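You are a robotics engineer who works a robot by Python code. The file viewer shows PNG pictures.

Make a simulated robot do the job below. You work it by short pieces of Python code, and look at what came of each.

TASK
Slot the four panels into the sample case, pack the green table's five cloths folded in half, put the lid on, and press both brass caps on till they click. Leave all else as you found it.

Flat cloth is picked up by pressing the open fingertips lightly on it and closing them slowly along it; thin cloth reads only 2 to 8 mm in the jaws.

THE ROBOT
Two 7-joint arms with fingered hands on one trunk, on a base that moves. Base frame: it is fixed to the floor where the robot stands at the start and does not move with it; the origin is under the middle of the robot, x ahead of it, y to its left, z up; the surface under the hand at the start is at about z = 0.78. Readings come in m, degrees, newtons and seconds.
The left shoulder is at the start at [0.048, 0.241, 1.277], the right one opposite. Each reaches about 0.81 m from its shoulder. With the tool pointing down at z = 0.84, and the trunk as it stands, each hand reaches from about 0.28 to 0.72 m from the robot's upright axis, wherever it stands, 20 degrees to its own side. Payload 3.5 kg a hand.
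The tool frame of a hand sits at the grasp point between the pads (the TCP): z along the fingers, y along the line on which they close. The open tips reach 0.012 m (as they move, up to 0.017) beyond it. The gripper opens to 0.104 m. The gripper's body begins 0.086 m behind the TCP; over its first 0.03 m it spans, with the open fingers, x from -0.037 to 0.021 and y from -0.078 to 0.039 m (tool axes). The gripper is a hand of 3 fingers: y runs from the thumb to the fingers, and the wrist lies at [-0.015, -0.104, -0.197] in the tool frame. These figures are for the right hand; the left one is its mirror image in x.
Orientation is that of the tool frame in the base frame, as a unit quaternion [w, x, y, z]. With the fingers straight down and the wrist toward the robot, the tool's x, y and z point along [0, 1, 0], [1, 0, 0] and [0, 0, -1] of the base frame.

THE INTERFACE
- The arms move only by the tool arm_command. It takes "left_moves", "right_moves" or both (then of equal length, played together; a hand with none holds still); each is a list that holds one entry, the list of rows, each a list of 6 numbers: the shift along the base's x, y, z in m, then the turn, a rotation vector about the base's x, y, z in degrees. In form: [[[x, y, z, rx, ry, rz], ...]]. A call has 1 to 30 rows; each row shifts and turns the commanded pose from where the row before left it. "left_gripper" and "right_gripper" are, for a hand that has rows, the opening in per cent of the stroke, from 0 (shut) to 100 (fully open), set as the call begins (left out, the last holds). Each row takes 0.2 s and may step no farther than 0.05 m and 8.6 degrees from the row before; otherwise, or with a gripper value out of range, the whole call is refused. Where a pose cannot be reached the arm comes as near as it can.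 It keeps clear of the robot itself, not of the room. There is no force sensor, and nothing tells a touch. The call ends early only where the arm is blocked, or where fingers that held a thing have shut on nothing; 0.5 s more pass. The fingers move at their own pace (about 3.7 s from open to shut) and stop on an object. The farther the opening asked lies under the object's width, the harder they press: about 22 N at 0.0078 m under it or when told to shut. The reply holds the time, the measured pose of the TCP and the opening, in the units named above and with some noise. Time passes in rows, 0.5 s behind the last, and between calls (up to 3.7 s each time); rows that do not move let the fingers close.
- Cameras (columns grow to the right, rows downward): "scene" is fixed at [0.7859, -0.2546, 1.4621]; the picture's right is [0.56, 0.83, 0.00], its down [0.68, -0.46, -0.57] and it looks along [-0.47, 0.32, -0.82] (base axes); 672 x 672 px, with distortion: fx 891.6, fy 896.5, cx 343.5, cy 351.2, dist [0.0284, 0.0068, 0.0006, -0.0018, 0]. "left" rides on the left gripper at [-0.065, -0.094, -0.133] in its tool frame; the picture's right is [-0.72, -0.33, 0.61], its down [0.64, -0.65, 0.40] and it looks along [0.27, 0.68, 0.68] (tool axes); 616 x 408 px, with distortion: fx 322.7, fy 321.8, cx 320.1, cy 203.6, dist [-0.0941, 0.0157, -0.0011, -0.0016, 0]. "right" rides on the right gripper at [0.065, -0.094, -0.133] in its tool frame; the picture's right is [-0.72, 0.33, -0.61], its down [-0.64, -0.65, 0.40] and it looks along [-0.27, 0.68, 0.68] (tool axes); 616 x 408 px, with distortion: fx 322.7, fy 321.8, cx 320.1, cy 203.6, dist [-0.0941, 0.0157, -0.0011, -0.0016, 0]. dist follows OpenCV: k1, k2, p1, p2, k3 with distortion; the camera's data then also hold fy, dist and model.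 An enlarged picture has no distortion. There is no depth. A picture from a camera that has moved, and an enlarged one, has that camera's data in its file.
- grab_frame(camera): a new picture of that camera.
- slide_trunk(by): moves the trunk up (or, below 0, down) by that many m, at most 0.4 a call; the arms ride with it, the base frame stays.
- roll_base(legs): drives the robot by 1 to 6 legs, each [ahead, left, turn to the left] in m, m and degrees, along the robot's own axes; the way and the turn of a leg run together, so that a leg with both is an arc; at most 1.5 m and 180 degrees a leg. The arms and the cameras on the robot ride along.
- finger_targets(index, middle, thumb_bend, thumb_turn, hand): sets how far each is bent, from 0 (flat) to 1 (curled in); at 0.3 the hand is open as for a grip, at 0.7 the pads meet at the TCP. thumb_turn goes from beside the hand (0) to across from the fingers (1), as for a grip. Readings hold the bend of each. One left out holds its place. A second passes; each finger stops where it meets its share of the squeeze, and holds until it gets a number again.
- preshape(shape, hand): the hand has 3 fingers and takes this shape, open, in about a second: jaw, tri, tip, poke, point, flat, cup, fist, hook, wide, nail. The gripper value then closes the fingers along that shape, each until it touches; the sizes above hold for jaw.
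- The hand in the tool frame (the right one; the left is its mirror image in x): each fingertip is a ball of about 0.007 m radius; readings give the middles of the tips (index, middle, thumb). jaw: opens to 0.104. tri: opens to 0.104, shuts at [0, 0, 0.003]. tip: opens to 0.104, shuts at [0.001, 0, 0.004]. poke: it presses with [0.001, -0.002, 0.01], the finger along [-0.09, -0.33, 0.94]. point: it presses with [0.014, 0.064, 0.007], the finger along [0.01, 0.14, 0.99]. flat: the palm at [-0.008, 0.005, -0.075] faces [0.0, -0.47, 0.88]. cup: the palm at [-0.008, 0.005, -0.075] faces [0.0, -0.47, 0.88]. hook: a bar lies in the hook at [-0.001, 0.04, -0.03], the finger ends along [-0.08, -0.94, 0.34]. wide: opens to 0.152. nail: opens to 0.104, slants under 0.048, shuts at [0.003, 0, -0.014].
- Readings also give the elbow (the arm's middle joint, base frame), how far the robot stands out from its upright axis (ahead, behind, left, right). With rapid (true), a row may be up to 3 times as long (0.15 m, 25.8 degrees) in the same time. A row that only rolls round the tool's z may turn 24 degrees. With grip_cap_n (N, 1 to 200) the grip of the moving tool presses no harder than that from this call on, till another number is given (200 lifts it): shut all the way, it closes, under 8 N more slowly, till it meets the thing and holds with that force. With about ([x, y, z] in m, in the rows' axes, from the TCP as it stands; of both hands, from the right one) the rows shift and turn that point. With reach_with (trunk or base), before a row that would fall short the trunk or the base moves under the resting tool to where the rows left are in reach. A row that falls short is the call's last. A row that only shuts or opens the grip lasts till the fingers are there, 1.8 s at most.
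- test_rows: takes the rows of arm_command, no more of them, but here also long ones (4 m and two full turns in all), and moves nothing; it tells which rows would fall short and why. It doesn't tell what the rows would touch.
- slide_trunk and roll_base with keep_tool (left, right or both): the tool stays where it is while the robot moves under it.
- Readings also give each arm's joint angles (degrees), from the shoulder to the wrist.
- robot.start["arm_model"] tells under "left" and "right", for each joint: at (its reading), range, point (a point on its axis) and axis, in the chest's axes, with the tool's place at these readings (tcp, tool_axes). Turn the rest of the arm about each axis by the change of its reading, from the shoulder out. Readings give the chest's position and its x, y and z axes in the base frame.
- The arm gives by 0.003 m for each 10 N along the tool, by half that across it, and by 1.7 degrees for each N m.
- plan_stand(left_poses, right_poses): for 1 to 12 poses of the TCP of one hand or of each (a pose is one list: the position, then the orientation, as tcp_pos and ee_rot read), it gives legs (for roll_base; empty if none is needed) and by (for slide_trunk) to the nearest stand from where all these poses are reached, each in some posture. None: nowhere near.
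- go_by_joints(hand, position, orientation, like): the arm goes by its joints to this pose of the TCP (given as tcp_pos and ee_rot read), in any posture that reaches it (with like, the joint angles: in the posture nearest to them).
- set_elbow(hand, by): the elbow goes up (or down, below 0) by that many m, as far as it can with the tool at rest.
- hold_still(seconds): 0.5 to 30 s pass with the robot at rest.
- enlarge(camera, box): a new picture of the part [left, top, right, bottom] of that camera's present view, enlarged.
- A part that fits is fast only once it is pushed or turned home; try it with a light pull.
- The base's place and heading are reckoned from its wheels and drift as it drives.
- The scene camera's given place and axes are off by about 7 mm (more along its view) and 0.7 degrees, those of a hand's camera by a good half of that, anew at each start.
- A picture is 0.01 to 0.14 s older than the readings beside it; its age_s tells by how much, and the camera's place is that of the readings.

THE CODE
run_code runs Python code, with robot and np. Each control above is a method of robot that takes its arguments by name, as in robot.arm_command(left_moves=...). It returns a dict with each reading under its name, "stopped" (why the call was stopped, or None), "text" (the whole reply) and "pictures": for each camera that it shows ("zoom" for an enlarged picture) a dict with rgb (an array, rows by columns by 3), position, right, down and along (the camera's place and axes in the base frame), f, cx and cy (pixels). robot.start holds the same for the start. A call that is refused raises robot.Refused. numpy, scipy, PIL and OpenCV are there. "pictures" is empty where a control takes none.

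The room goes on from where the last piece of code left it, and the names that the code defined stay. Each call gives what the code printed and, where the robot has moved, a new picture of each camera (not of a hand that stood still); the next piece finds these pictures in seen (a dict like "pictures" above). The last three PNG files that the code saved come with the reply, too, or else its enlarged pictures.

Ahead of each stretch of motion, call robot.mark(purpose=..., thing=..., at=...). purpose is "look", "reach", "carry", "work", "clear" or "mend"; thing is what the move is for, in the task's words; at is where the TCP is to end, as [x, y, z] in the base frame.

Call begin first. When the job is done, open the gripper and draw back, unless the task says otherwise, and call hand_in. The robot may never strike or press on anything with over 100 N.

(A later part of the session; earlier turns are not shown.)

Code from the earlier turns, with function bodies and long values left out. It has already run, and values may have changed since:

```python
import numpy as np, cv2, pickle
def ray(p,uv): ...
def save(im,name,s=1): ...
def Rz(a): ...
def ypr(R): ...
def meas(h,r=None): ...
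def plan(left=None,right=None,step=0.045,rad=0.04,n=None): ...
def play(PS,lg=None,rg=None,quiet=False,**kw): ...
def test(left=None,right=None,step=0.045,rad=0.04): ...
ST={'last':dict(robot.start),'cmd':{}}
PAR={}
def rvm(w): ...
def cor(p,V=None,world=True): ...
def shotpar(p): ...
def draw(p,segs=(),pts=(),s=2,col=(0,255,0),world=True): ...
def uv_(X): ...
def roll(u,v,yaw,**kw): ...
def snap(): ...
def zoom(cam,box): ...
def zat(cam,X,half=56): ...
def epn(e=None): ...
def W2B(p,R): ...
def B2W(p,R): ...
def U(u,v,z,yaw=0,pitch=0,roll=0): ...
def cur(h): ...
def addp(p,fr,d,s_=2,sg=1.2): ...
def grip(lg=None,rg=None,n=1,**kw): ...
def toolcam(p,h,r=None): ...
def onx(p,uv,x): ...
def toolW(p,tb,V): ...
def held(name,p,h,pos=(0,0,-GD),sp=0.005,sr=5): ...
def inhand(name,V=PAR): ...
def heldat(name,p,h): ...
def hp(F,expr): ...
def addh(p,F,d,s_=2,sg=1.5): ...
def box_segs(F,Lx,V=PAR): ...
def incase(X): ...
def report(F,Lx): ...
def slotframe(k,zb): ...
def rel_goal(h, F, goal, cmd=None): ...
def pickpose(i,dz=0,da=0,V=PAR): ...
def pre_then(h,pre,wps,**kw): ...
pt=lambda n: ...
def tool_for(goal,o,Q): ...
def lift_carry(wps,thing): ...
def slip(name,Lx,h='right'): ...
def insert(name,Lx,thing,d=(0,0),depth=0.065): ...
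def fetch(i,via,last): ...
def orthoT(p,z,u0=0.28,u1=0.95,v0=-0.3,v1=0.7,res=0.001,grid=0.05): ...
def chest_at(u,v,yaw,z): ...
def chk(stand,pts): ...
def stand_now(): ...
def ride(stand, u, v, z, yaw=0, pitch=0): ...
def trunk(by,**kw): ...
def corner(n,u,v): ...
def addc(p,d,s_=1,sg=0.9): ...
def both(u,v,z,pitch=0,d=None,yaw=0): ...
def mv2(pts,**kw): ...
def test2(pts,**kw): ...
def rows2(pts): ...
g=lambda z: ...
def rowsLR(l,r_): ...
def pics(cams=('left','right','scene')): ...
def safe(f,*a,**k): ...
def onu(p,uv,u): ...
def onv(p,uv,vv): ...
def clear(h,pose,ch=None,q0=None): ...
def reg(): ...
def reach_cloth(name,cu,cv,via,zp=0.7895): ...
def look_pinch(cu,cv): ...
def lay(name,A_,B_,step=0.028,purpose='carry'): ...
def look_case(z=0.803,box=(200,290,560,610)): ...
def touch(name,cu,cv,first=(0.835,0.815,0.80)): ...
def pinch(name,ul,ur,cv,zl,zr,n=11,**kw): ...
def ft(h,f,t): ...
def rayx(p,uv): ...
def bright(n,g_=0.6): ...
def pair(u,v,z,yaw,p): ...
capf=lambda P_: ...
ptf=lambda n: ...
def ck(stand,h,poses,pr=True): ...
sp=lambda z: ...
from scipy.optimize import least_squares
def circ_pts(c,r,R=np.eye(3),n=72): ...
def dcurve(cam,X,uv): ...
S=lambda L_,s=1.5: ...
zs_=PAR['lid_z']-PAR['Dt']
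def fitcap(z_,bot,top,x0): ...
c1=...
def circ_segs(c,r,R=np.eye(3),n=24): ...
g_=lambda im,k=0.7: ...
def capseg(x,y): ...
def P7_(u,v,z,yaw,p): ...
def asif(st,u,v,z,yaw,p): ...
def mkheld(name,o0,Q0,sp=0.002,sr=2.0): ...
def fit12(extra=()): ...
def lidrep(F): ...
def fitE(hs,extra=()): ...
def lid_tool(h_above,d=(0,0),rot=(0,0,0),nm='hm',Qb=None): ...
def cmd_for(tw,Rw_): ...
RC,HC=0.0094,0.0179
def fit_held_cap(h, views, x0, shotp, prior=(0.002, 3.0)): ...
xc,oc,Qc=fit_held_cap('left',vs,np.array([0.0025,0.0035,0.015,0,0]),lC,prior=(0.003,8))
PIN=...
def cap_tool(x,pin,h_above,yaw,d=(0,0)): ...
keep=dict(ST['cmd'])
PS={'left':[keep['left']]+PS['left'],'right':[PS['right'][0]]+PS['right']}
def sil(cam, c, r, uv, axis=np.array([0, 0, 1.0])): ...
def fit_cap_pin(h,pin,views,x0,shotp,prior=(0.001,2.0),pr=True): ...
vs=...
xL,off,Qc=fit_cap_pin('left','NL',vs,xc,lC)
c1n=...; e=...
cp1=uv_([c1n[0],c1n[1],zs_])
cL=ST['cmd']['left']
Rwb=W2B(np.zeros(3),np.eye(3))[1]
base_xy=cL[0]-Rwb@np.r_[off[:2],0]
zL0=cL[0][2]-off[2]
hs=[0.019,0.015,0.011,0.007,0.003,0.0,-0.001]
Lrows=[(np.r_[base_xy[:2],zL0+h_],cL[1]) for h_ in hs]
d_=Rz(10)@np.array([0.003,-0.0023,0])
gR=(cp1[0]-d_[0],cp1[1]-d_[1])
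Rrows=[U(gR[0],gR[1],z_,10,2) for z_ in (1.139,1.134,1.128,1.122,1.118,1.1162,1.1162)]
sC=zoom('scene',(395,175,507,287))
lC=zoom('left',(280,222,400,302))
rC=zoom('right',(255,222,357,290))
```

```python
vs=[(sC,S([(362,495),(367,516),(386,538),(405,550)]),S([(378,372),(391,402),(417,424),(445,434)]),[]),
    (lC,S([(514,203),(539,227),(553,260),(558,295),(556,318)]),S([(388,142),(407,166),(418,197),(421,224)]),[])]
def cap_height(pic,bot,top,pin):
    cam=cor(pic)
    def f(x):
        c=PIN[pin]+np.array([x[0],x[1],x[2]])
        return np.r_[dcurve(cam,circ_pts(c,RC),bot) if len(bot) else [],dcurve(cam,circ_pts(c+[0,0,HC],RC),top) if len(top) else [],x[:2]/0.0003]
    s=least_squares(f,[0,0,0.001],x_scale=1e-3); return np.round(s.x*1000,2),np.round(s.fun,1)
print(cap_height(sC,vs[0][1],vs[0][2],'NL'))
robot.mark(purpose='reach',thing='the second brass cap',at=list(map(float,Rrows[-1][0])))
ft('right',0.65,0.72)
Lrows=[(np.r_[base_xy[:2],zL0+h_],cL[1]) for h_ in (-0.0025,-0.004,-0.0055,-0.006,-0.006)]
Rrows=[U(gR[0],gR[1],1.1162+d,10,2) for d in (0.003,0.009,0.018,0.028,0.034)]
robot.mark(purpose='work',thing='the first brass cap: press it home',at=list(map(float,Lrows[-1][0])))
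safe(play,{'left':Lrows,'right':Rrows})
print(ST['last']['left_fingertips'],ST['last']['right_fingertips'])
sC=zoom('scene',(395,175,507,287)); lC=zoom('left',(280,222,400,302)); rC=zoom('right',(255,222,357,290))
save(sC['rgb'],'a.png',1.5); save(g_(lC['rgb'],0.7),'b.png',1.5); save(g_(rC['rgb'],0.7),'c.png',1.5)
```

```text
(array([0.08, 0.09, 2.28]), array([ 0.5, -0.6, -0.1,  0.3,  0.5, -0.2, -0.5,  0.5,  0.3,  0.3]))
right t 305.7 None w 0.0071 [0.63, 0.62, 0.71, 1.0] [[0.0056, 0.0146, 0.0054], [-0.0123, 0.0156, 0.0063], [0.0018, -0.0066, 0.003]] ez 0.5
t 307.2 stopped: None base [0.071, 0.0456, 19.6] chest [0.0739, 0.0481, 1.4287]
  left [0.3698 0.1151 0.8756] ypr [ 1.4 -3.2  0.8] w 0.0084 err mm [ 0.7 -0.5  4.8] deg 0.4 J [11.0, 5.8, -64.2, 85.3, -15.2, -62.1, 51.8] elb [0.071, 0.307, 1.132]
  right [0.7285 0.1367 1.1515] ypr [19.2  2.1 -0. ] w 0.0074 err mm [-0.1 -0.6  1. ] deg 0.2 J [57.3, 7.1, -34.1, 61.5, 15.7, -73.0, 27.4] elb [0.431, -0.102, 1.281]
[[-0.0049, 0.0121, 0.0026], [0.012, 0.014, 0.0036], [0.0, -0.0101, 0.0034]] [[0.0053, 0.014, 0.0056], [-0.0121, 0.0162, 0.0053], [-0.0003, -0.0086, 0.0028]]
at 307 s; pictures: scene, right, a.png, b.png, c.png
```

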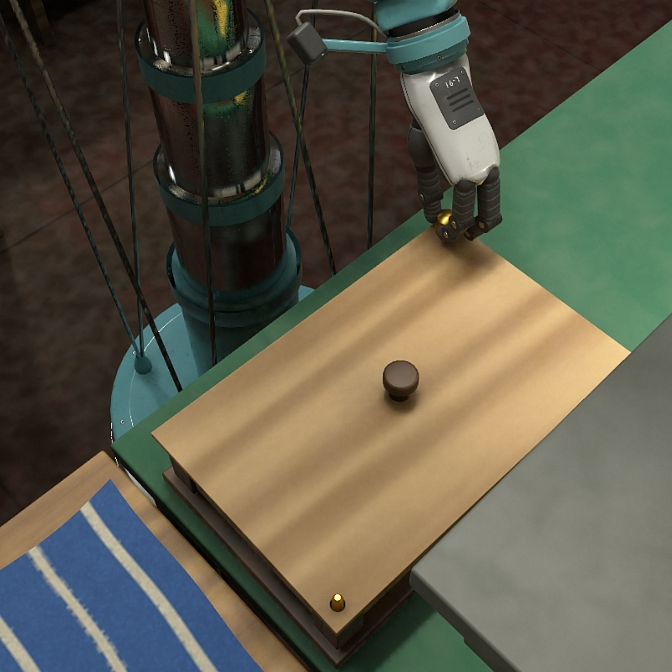

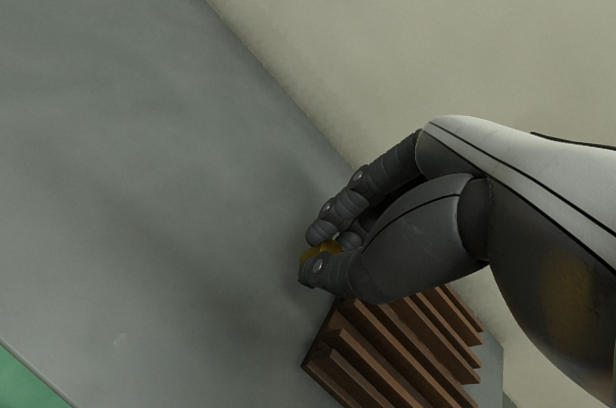

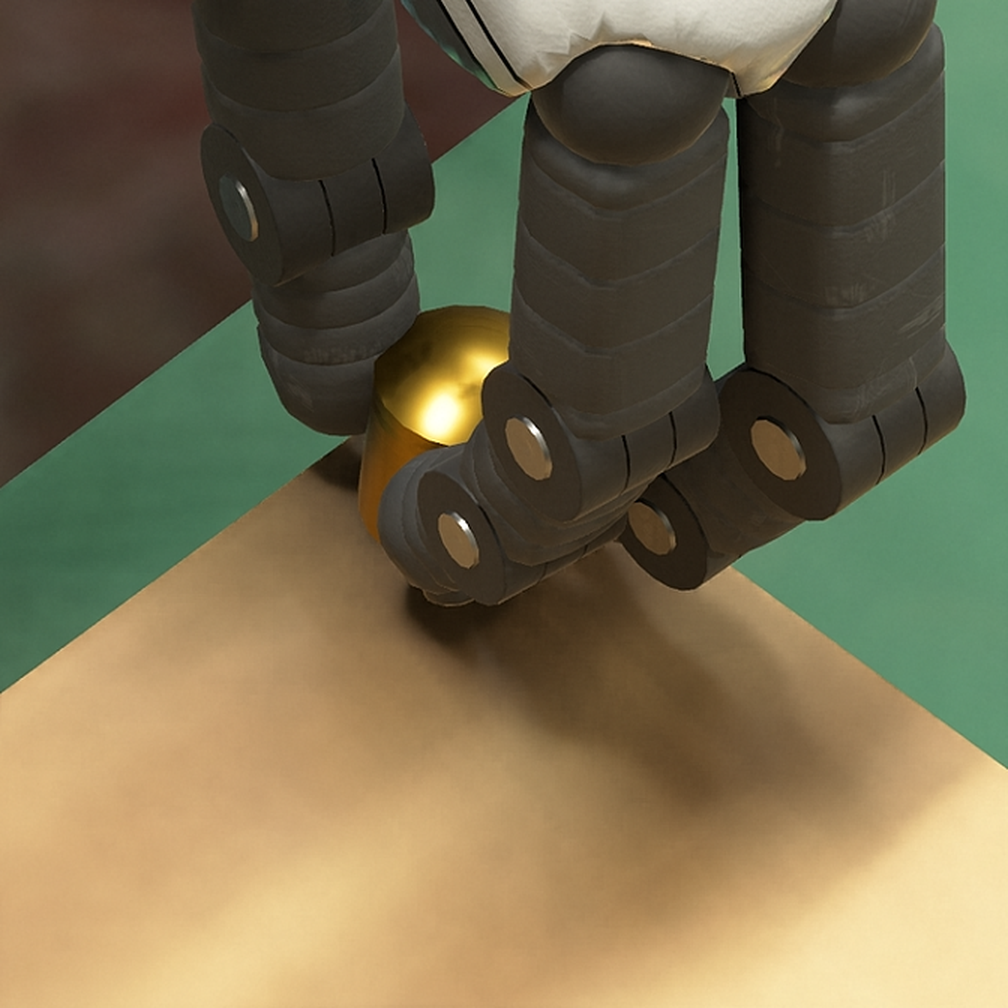

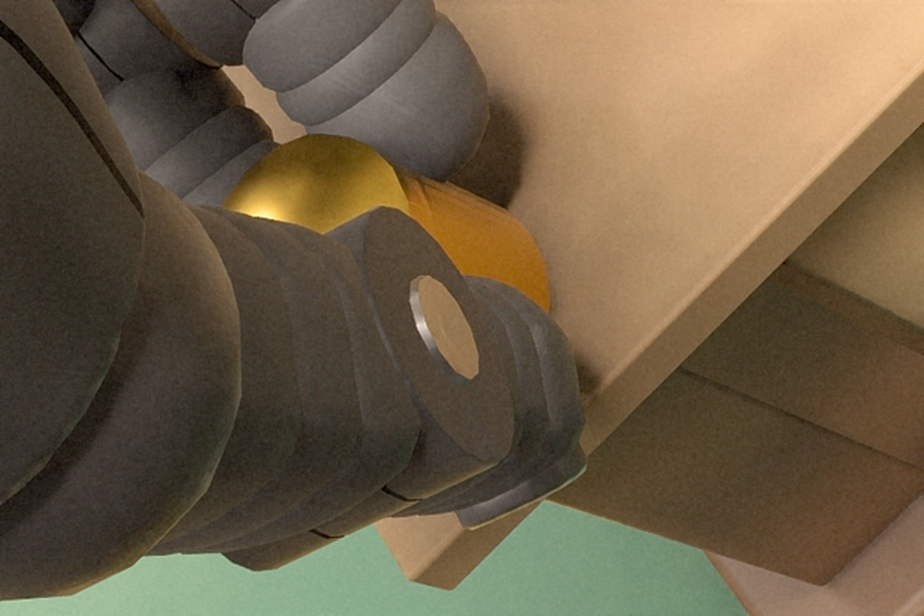

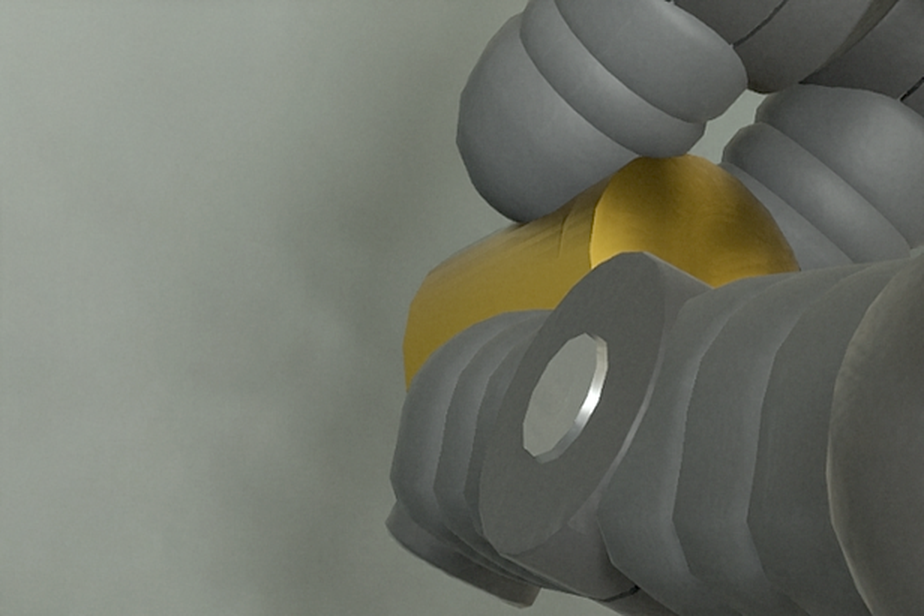

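```python
print(cap_height(sC,S([(359,505),(364,525),(378,543)]),S([(375,380),(389,411),(414,434),(440,444)]),'NL'))
sZ=zoom('scene',(415,190,471,246)); save(g_(sZ['rgb'],0.7),'a.png',1.5)
c_=PIN['NL']
save(draw(sC,circ_segs(c_,RC)+circ_segs(c_+[0,0,HC],RC),(),1.5),'b.png')
```

```text
(array([0.01, 0.  , 0.79]), array([ 0.1, -0.7, -0.2,  0.3,  0.6, -0.4,  0.4,  0. ,  0. ]))
at 307 s; pictures: a.png, b.png
```

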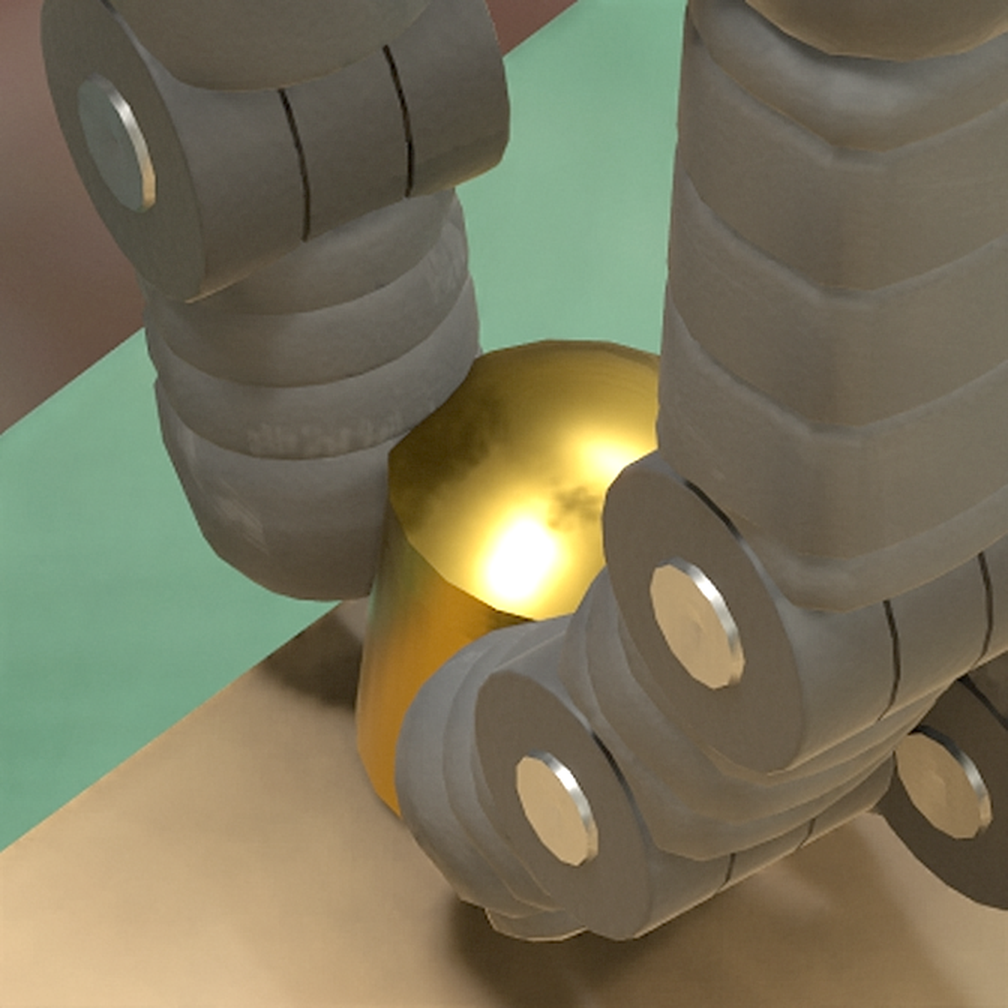

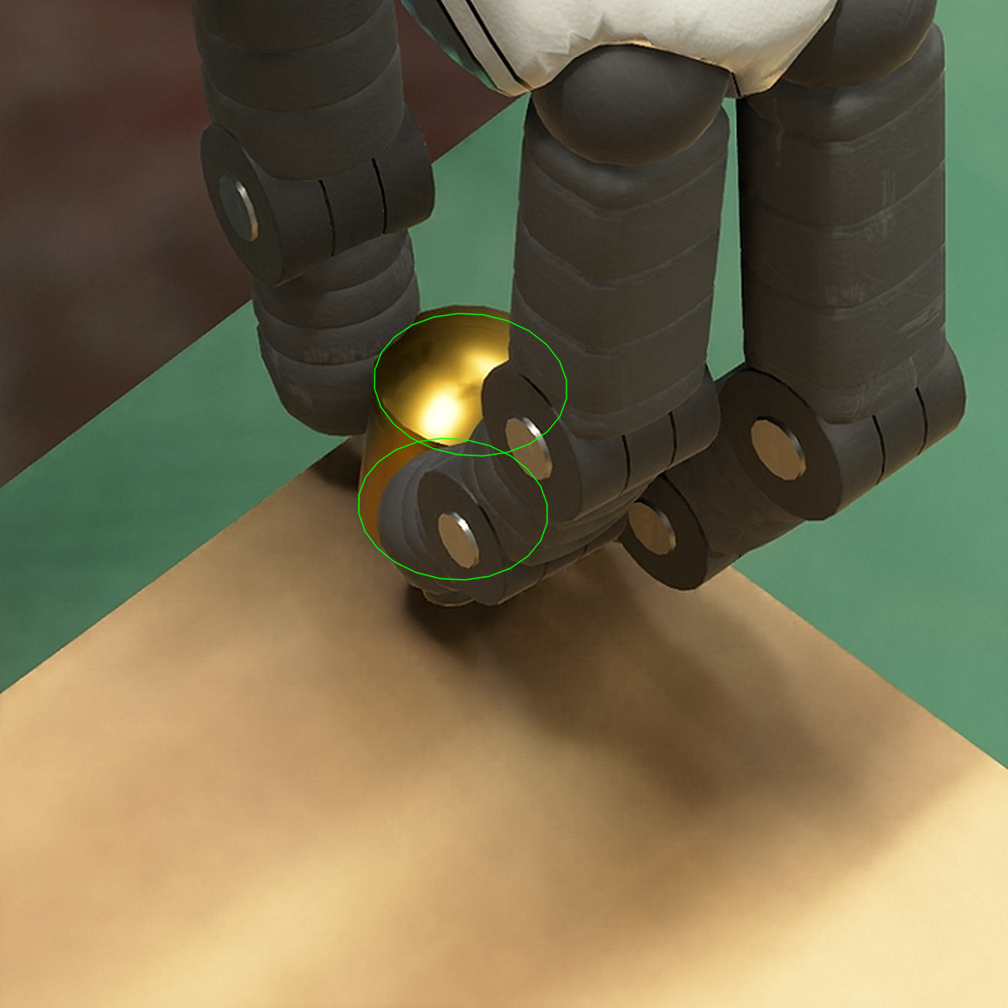

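```python
shotpar(rC)
vs=[(rC,S([(428,273),(411,304),(404,345),(408,385)]),S([(612,178),(598,205),(592,235),(591,262),(690,155),(722,168)]))]
t_,R_=toolW(rC,meas('right'),PAR)
def f(x):
    Q=R_@rvm([x[3],x[4],0])@np.diag([1,-1,-1.0]); o=t_+R_@x[:3]; cam=cor(rC)
    return np.r_[dcurve(cam,circ_pts(o,RC,Q),vs[0][1]),dcurve(cam,circ_pts(o+Q[:,2]*HC,RC,Q),vs[0][2]),(x[2]-0.0147)/0.0004,x[3:5]/5,(x[:2]-[-0.0035,0.004])/0.002]
s=least_squares(f,[-0.003,0.004,0.0147,0,0],x_scale=[1e-3]*3+[1,1]); xr=s.x
print(np.round(xr[:3]*1000,2),np.round(xr[3:],1),np.round(s.fun,1))
Q=R_@rvm([xr[3],xr[4],0])@np.diag([1,-1,-1.0]); o=t_+R_@xr[:3]
r2=dict(rC); r2['rgb']=g_(rC['rgb']).astype(np.uint8)
save(draw(r2,circ_segs(o,RC,Q)+circ_segs(o+Q[:,2]*HC,RC,Q),(),1.5),'a.png')
tR=W2B(*cap_tool(xr,'FR',0.024,8)); print(ypr(tR[1]))
```

```text
[-4.31  4.89 14.72] [3.5 2.2] [-0.1 -0.1 -0.1  0.4 -0.3 -0.1  0.3  0.   0.7 -0.2  0.   0.7  0.4 -0.4  0.4]
[17.3642  3.4901 -2.2173]
at 307 s; pictures: a.png
```

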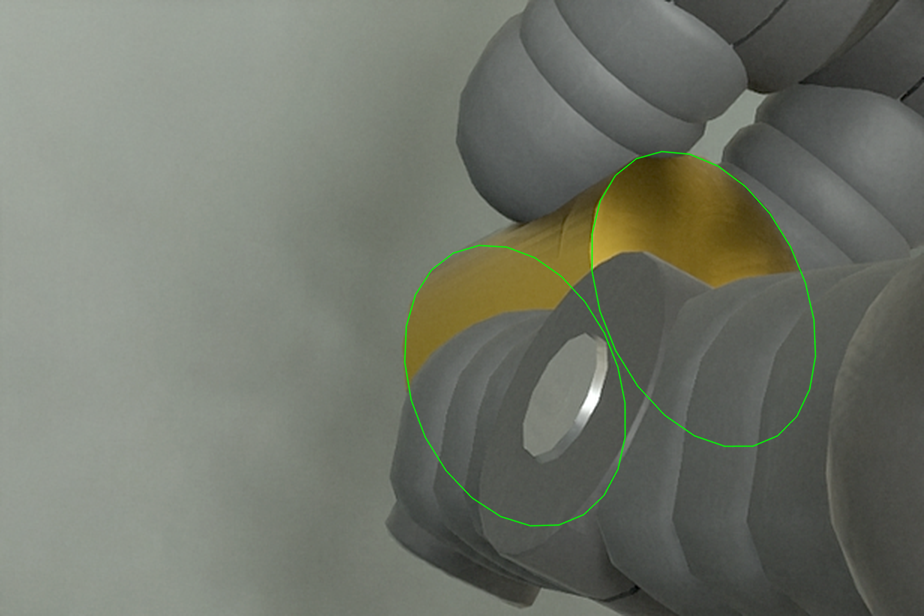

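```python
Rw=[U(0.56,-0.03,1.165,9,3),U(0.525,-0.13,1.06,8,3),W2B(*cap_tool(xr,'FR',0.06,8,(-0.006,0.008))),tR]
test(None,Rw)
PR=plan(None,Rw,step=0.04,rad=0.05)['right']; n=len(PR); print(n)
zl=list(np.interp(np.arange(n),[0,n-7,n-5,n-2,n-1],[0.8712,0.8712,0.8755,0.8787,0.8787]))
Lrows=[(np.r_[base_xy[:2],z_],cL[1]) for z_ in zl]
robot.mark(purpose='carry',thing='the second brass cap; a light pull on the first',at=list(map(float,tR[0])))
safe(play,{'left':Lrows,'right':list(PR)})
print(ST['last']['left_fingertips'],ST['last']['right_fingertips'])
sC=zoom('scene',(395,175,507,287)); sF=zoom('scene',(280,520,392,632)); rC=zoom('right',(220,222,340,302))
save(sC['rgb'],'a.png',1.5); save(sF['rgb'],'b.png',1.5); save(g_(rC['rgb'],0.7),'c.png',1.5)
```

```text
14 rows: every row is in reach
right fingertips at the last pose, as now bent (base frame): [[0.603, -0.136, 0.896], [0.611, -0.153, 0.897], [0.584, -0.148, 0.897]]
15
t 310.7 stopped: None base [0.071, 0.0456, 19.6] chest [0.0744, 0.0481, 1.4279]
  left [0.3671 0.1158 0.877 ] ypr [ 1.2 -3.5  1.1] w 0.0099 err mm [-2.   0.2 -1.7] deg 0.1 J [11.6, 6.4, -65.3, 86.3, -14.4, -63.4, 52.3] elb [0.073, 0.311, 1.132]
  right [ 0.5914 -0.1459  0.9012] ypr [17.3  3.5 -2. ] w 0.0074 err mm [-0.1 -0.1  0.9] deg 0.2 J [2.5, 41.3, -26.2, 88.6, 13.6, -38.3, 36.4] elb [0.27, -0.338, 1.193]
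[[-0.006, 0.0154, 0.0043], [0.012, 0.0159, 0.0048], [0.0002, -0.0086, 0.002]] [[0.0058, 0.0127, 0.0051], [-0.0121, 0.0162, 0.0053], [-0.0003, -0.0086, 0.0028]]
at 311 s; pictures: scene, right, a.png, b.png, c.png
```

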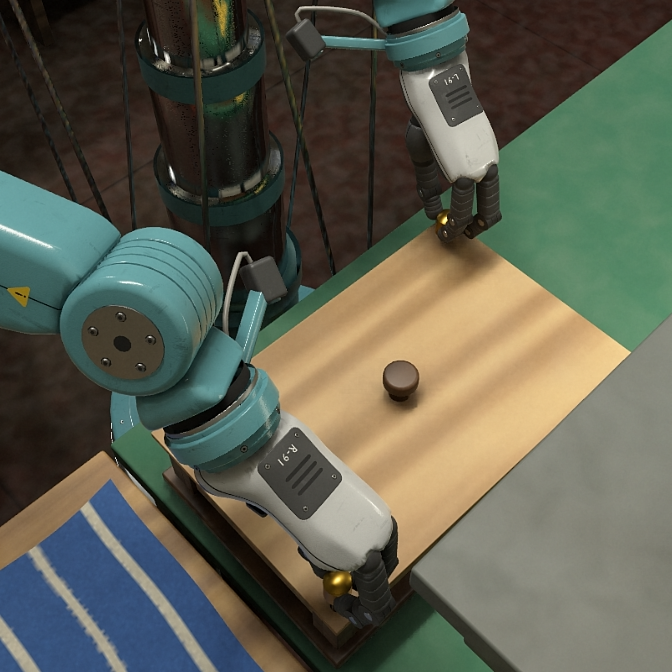

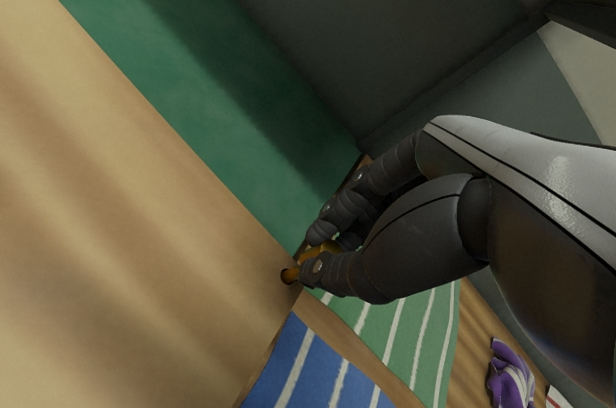

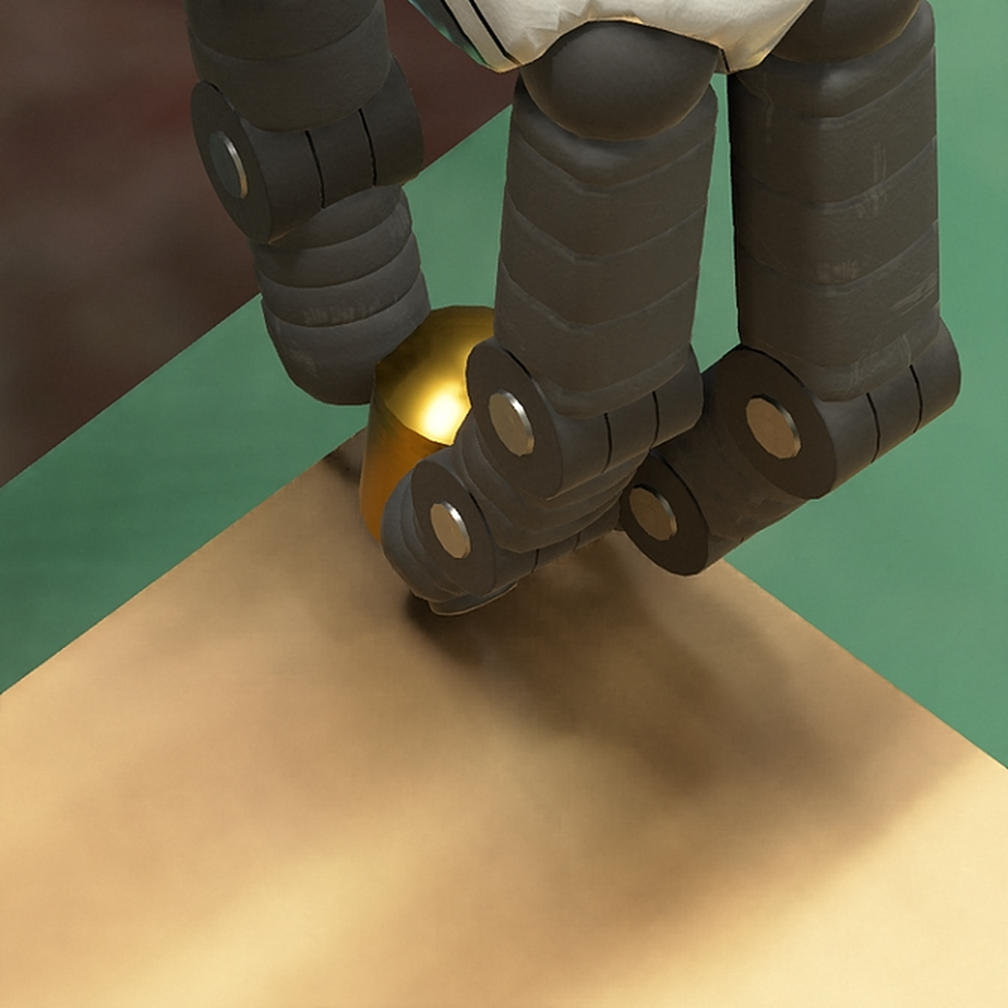

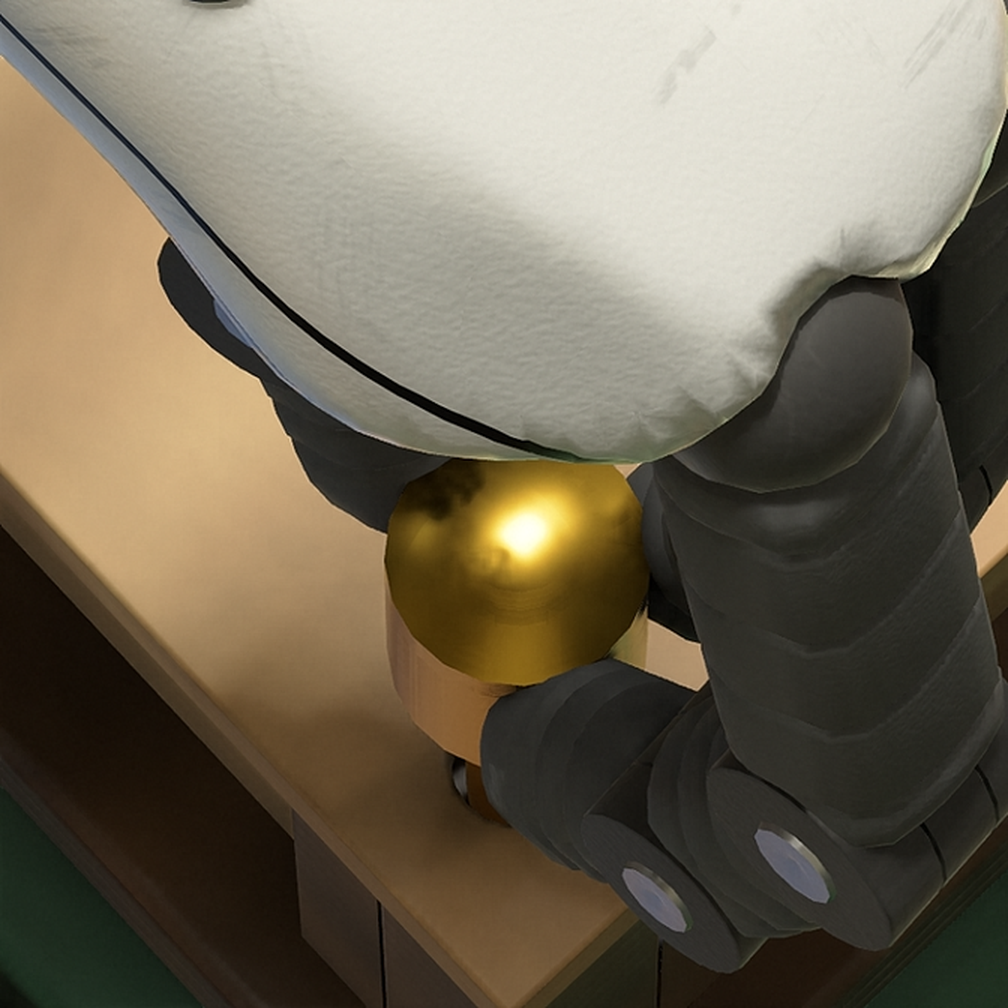

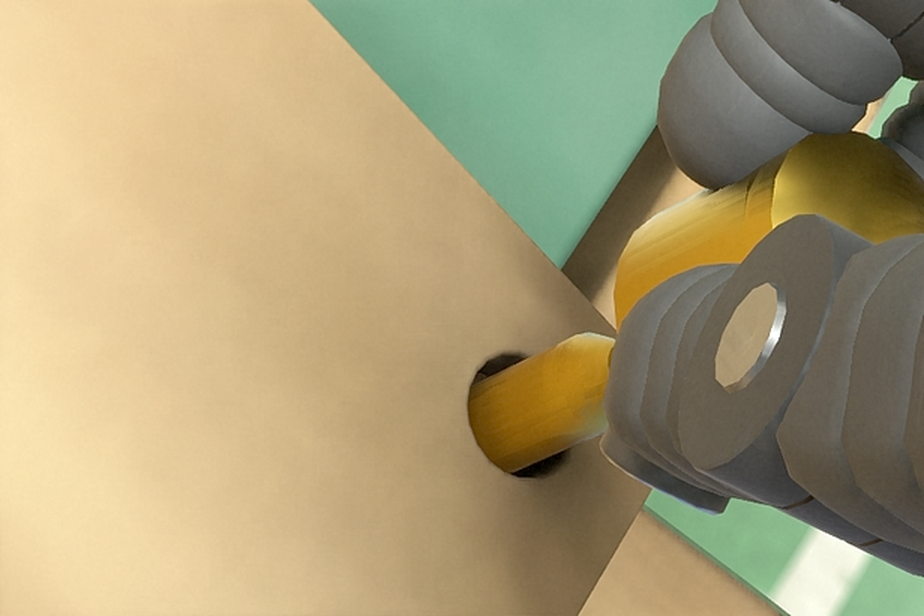

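```python
print(cap_height(sC,S([(359,505),(364,525),(378,543)]),S([(375,380),(389,411),(414,434),(440,444)]),'NL'))
shotpar(rC)
vs=[(sF,S([(386,650),(393,685),(411,722),(445,751),(478,765)]),S([(385,570),(392,600),(412,637),(445,667),(482,682),(520,686),(560,677),(600,657),(638,610),(649,570),(641,515)]),S([(466,770),(468,800)])),
    (rC,S([(636,231),(621,258),(614,290),(617,325)]),S([(790,150),(778,175),(773,200),(772,224),(858,133)]),S([(480,381),(520,362),(555,345),(520,469),(560,451),(595,435)]))]
xR,offR,Qc=fit_cap_pin('right','FR',vs,xr,rC,prior=(0.001,3.0))
```

```text
(array([0.01, 0.  , 0.79]), array([ 0.1, -0.7, -0.2,  0.3,  0.6, -0.4,  0.4,  0. ,  0. ]))
in tool [-4.31  4.43 14.39] [4.  1.8] hand err [-0.03  0.35] scene [ 0.39 -0.22] res [-0.1  0.1 -1.2 -0.4  0.1  0.3  0.3 -0.2 -0.7 -0.1  0.2  1.3  0.2 -0.3 -0.5  0.1 -0.  -0.8 -0.8 -0.2 -0.5  0.1 -0.5  0.4  0.7  0.1  0.   0.1 -0.2 -0.2  0.5
  0.2 -0.1]
 cap bottom rel. pin at lid top (world mm) [-0.65  0.19 25.12] axis [0.5 0.4]
at 311 s; pictures: none, as the robot has not moved
```

```python
cR=ST['cmd']['right']; Rwb=W2B(np.zeros(3),np.eye(3))[1]
bxy=cR[0]-Rwb@np.r_[offR[:2],0]; zR0=cR[0][2]+0.0006-offR[2]
hs=[0.021,0.017,0.013,0.009,0.005,0.002,-0.0005,-0.0025,-0.0045,-0.0062,-0.007,-0.007]
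Rrows=[(np.r_[bxy[:2],zR0+h_],cR[1]) for h_ in hs]
l0=np.r_[base_xy[:2],0.8765]; lend=U(0.41,0.13,1.0,-8,2)
Lrows=[(l0,cL[1]),(l0,cL[1]),(l0+[0,0,0.001],cL[1]),(l0+[0,0,0.006],cL[1]),(l0+[0,0,0.018],cL[1])]
keep=dict(ST['cmd']); ST['cmd']=dict(keep,left=Lrows[-1])
Lrows+=list(plan([(l0+[0,0,0.05],cL[1]),lend],None,n=7)['left']); ST['cmd']=keep
robot.mark(purpose='work',thing='the second brass cap: press it home',at=list(map(float,Rrows[-1][0])))
safe(play,{'left':Lrows,'right':Rrows},45,None)
print(ST['last']['right_fingertips'])
sC=zoom('scene',(417,195,473,251)); sF=zoom('scene',(280,545,392,657)); rC=zoom('right',(240,222,360,302))
save(sC['rgb'],'a.png',1.3); save(sF['rgb'],'b.png',1.5); save(g_(rC['rgb'],0.7),'c.png',1.5)
```

```text
t 314.1 stopped: None base [0.071, 0.0456, 19.6] chest [0.0732, 0.0484, 1.4279]
  left [0.378  0.1948 1.0008] ypr [1.3 2.2 0.1] w 0.0453 err mm [-0.4  0.7  0.5] deg 0.2 J [14.1, 21.0, -57.4, 116.7, -4.1, -76.3, 44.4] elb [0.059, 0.389, 1.148]
  right [ 0.5927 -0.1453  0.8752] ypr [17.2  3.9 -2. ] w 0.0068 err mm [0.5 0.7 6.4] deg 0.5 J [3.7, 38.0, -27.0, 81.7, 11.7, -33.4, 35.4] elb [0.27, -0.324, 1.183]
[[0.0055, 0.0118, 0.0037], [-0.0116, 0.0152, 0.0045], [-0.0001, -0.0094, 0.0036]]
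at 314 s; pictures: scene, right, left, a.png, b.png, c.png
```

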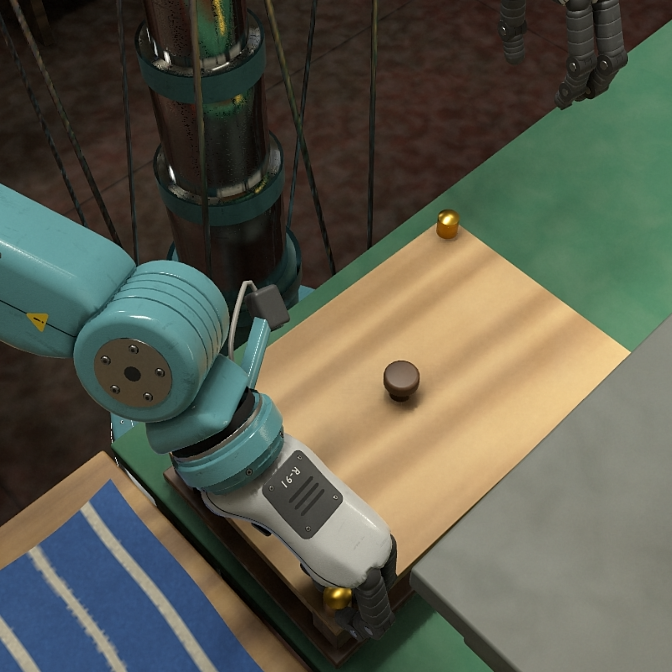

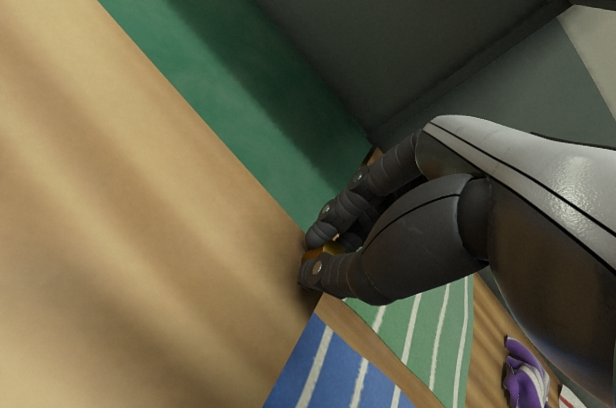

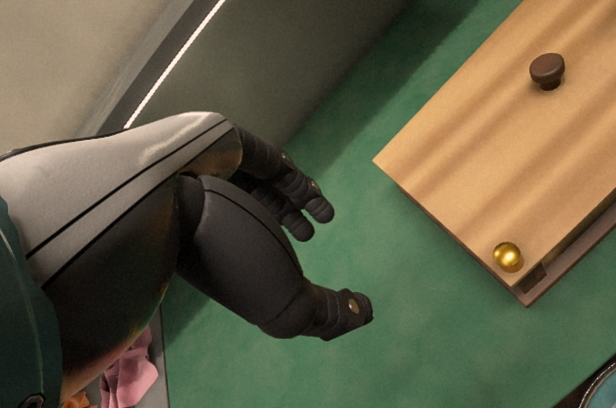

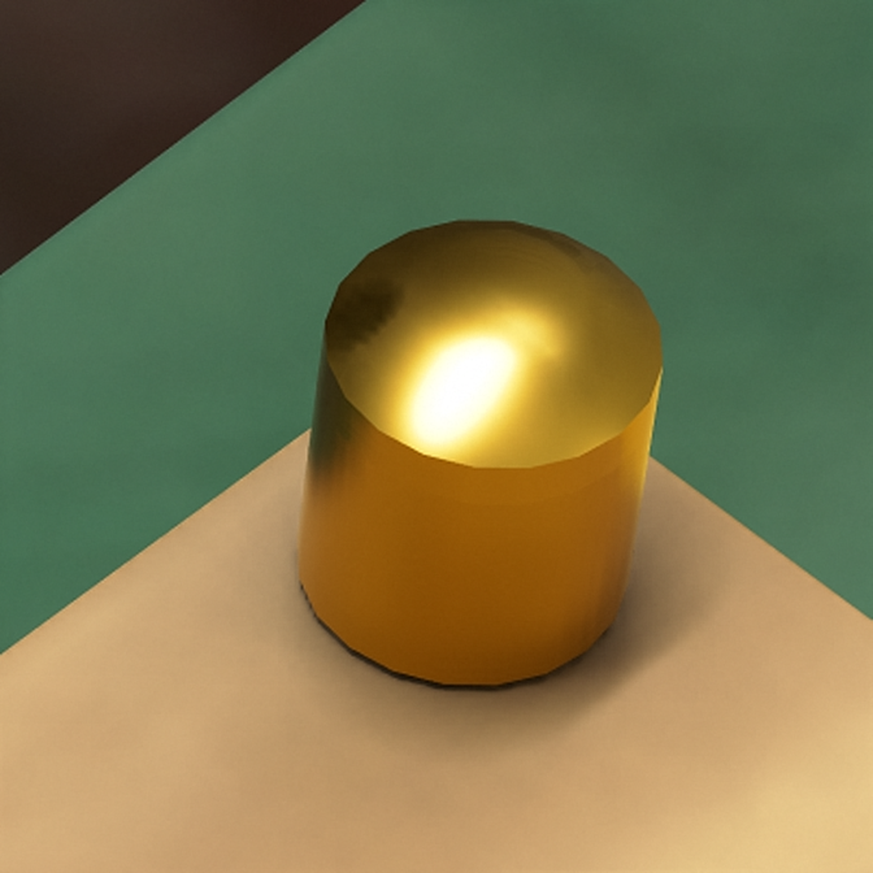

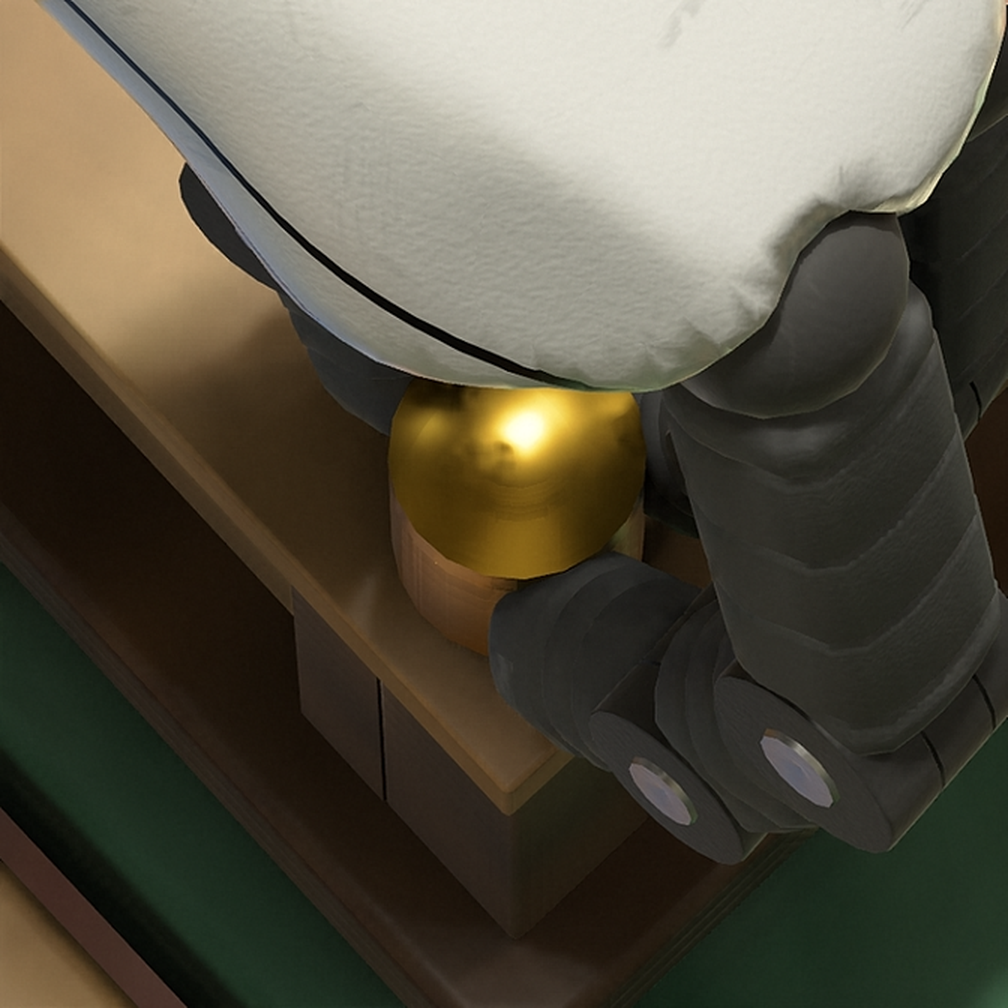

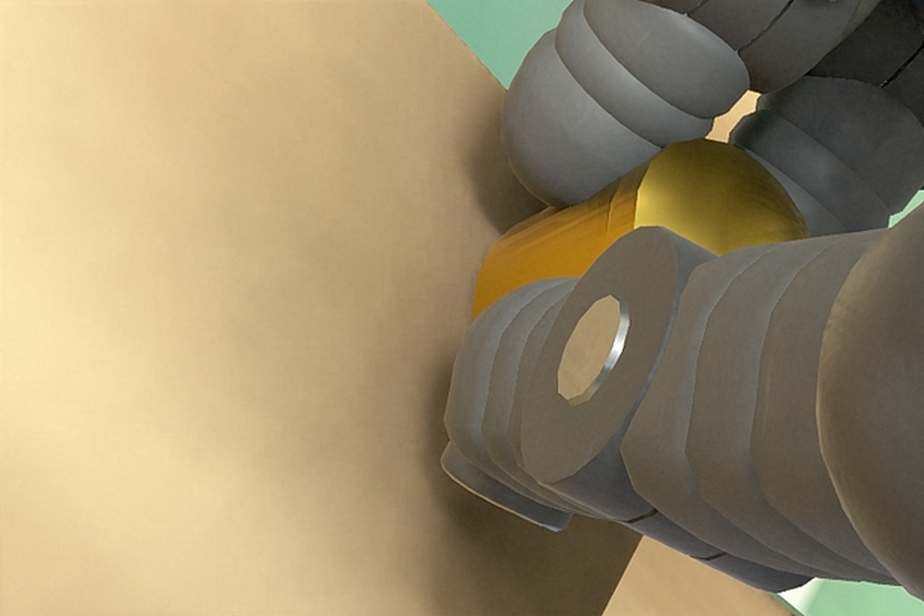

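```python
robot.mark(purpose='work',thing='brass cap (light pull check)',at=[float(bxy[0]),float(bxy[1]),0.8785])
PS={'right':[(np.r_[bxy[:2],z],cR[1]) for z in (0.872,0.8755,0.8785,0.8785)]}
r=safe(play,PS,None,None)
print(meas('right')[0], ST['cmd']['right'][0])
z1=zoom('scene',(280,545,392,657)); z2=zoom('right',(240,222,360,302))
```

```text
t 315.0 stopped: None base [0.0711, 0.0457, 19.6] chest [0.0755, 0.0481, 1.4277]
  left [0.3796 0.1946 1.0005] ypr [ 1.3  2.1 -0. ] w 0.0453 err mm [1.2 0.5 0.2] deg 0.1 J [14.1, 20.9, -57.4, 116.7, -4.1, -76.4, 44.4] elb [0.059, 0.389, 1.148]
  right [ 0.5921 -0.1456  0.8768] ypr [17.2  3.3 -2. ] w 0.0071 err mm [-0.1  0.4 -1.7] deg 0.3 J [3.5, 38.5, -27.0, 82.7, 12.3, -34.5, 35.4] elb [0.27, -0.326, 1.185]
[ 0.5921 -0.1456  0.8768] [ 0.5922 -0.146   0.8785]
at 315 s; pictures: scene, 670_zoom.png, 671_zoom.png
```

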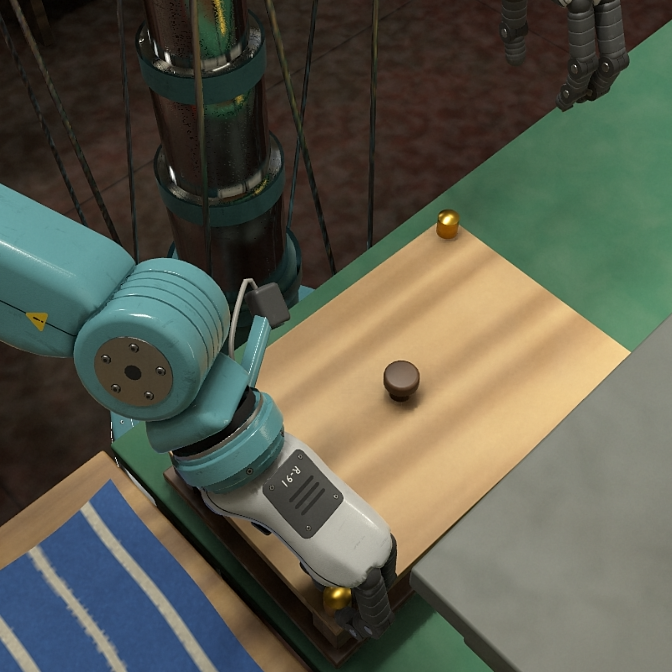

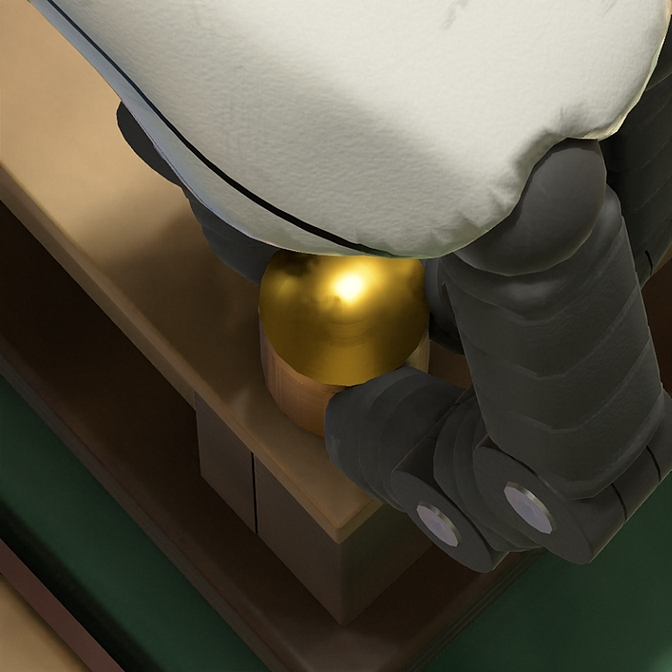

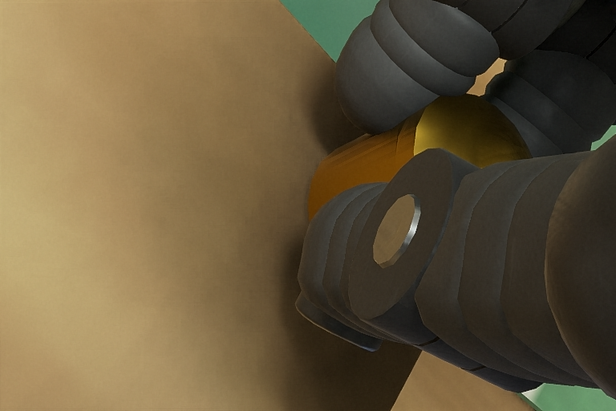

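```python
from PIL import Image
ims=[np.array(Image.open('pics/%d_zoom.png'%i).convert('RGB')) for i in (665,666,667,670,671)]
print([i.shape for i in ims])
H=max(i.shape[0] for i in ims)
def pad(i): 
    o=np.zeros((H,672,3),np.uint8); o[:i.shape[0],:i.shape[1]]=i[:,:672]; return o
Image.fromarray(np.vstack([np.hstack([pad(i) for i in ims[:3]]),np.hstack([pad(i) for i in ims[3:]]+[pad(ims[0]*0)])])).save('cmp.png')
```

```text
[(672, 672, 3), (672, 672, 3), (411, 616, 3), (672, 672, 3), (411, 616, 3)]
at 315 s; pictures: none, as the robot has not moved
```

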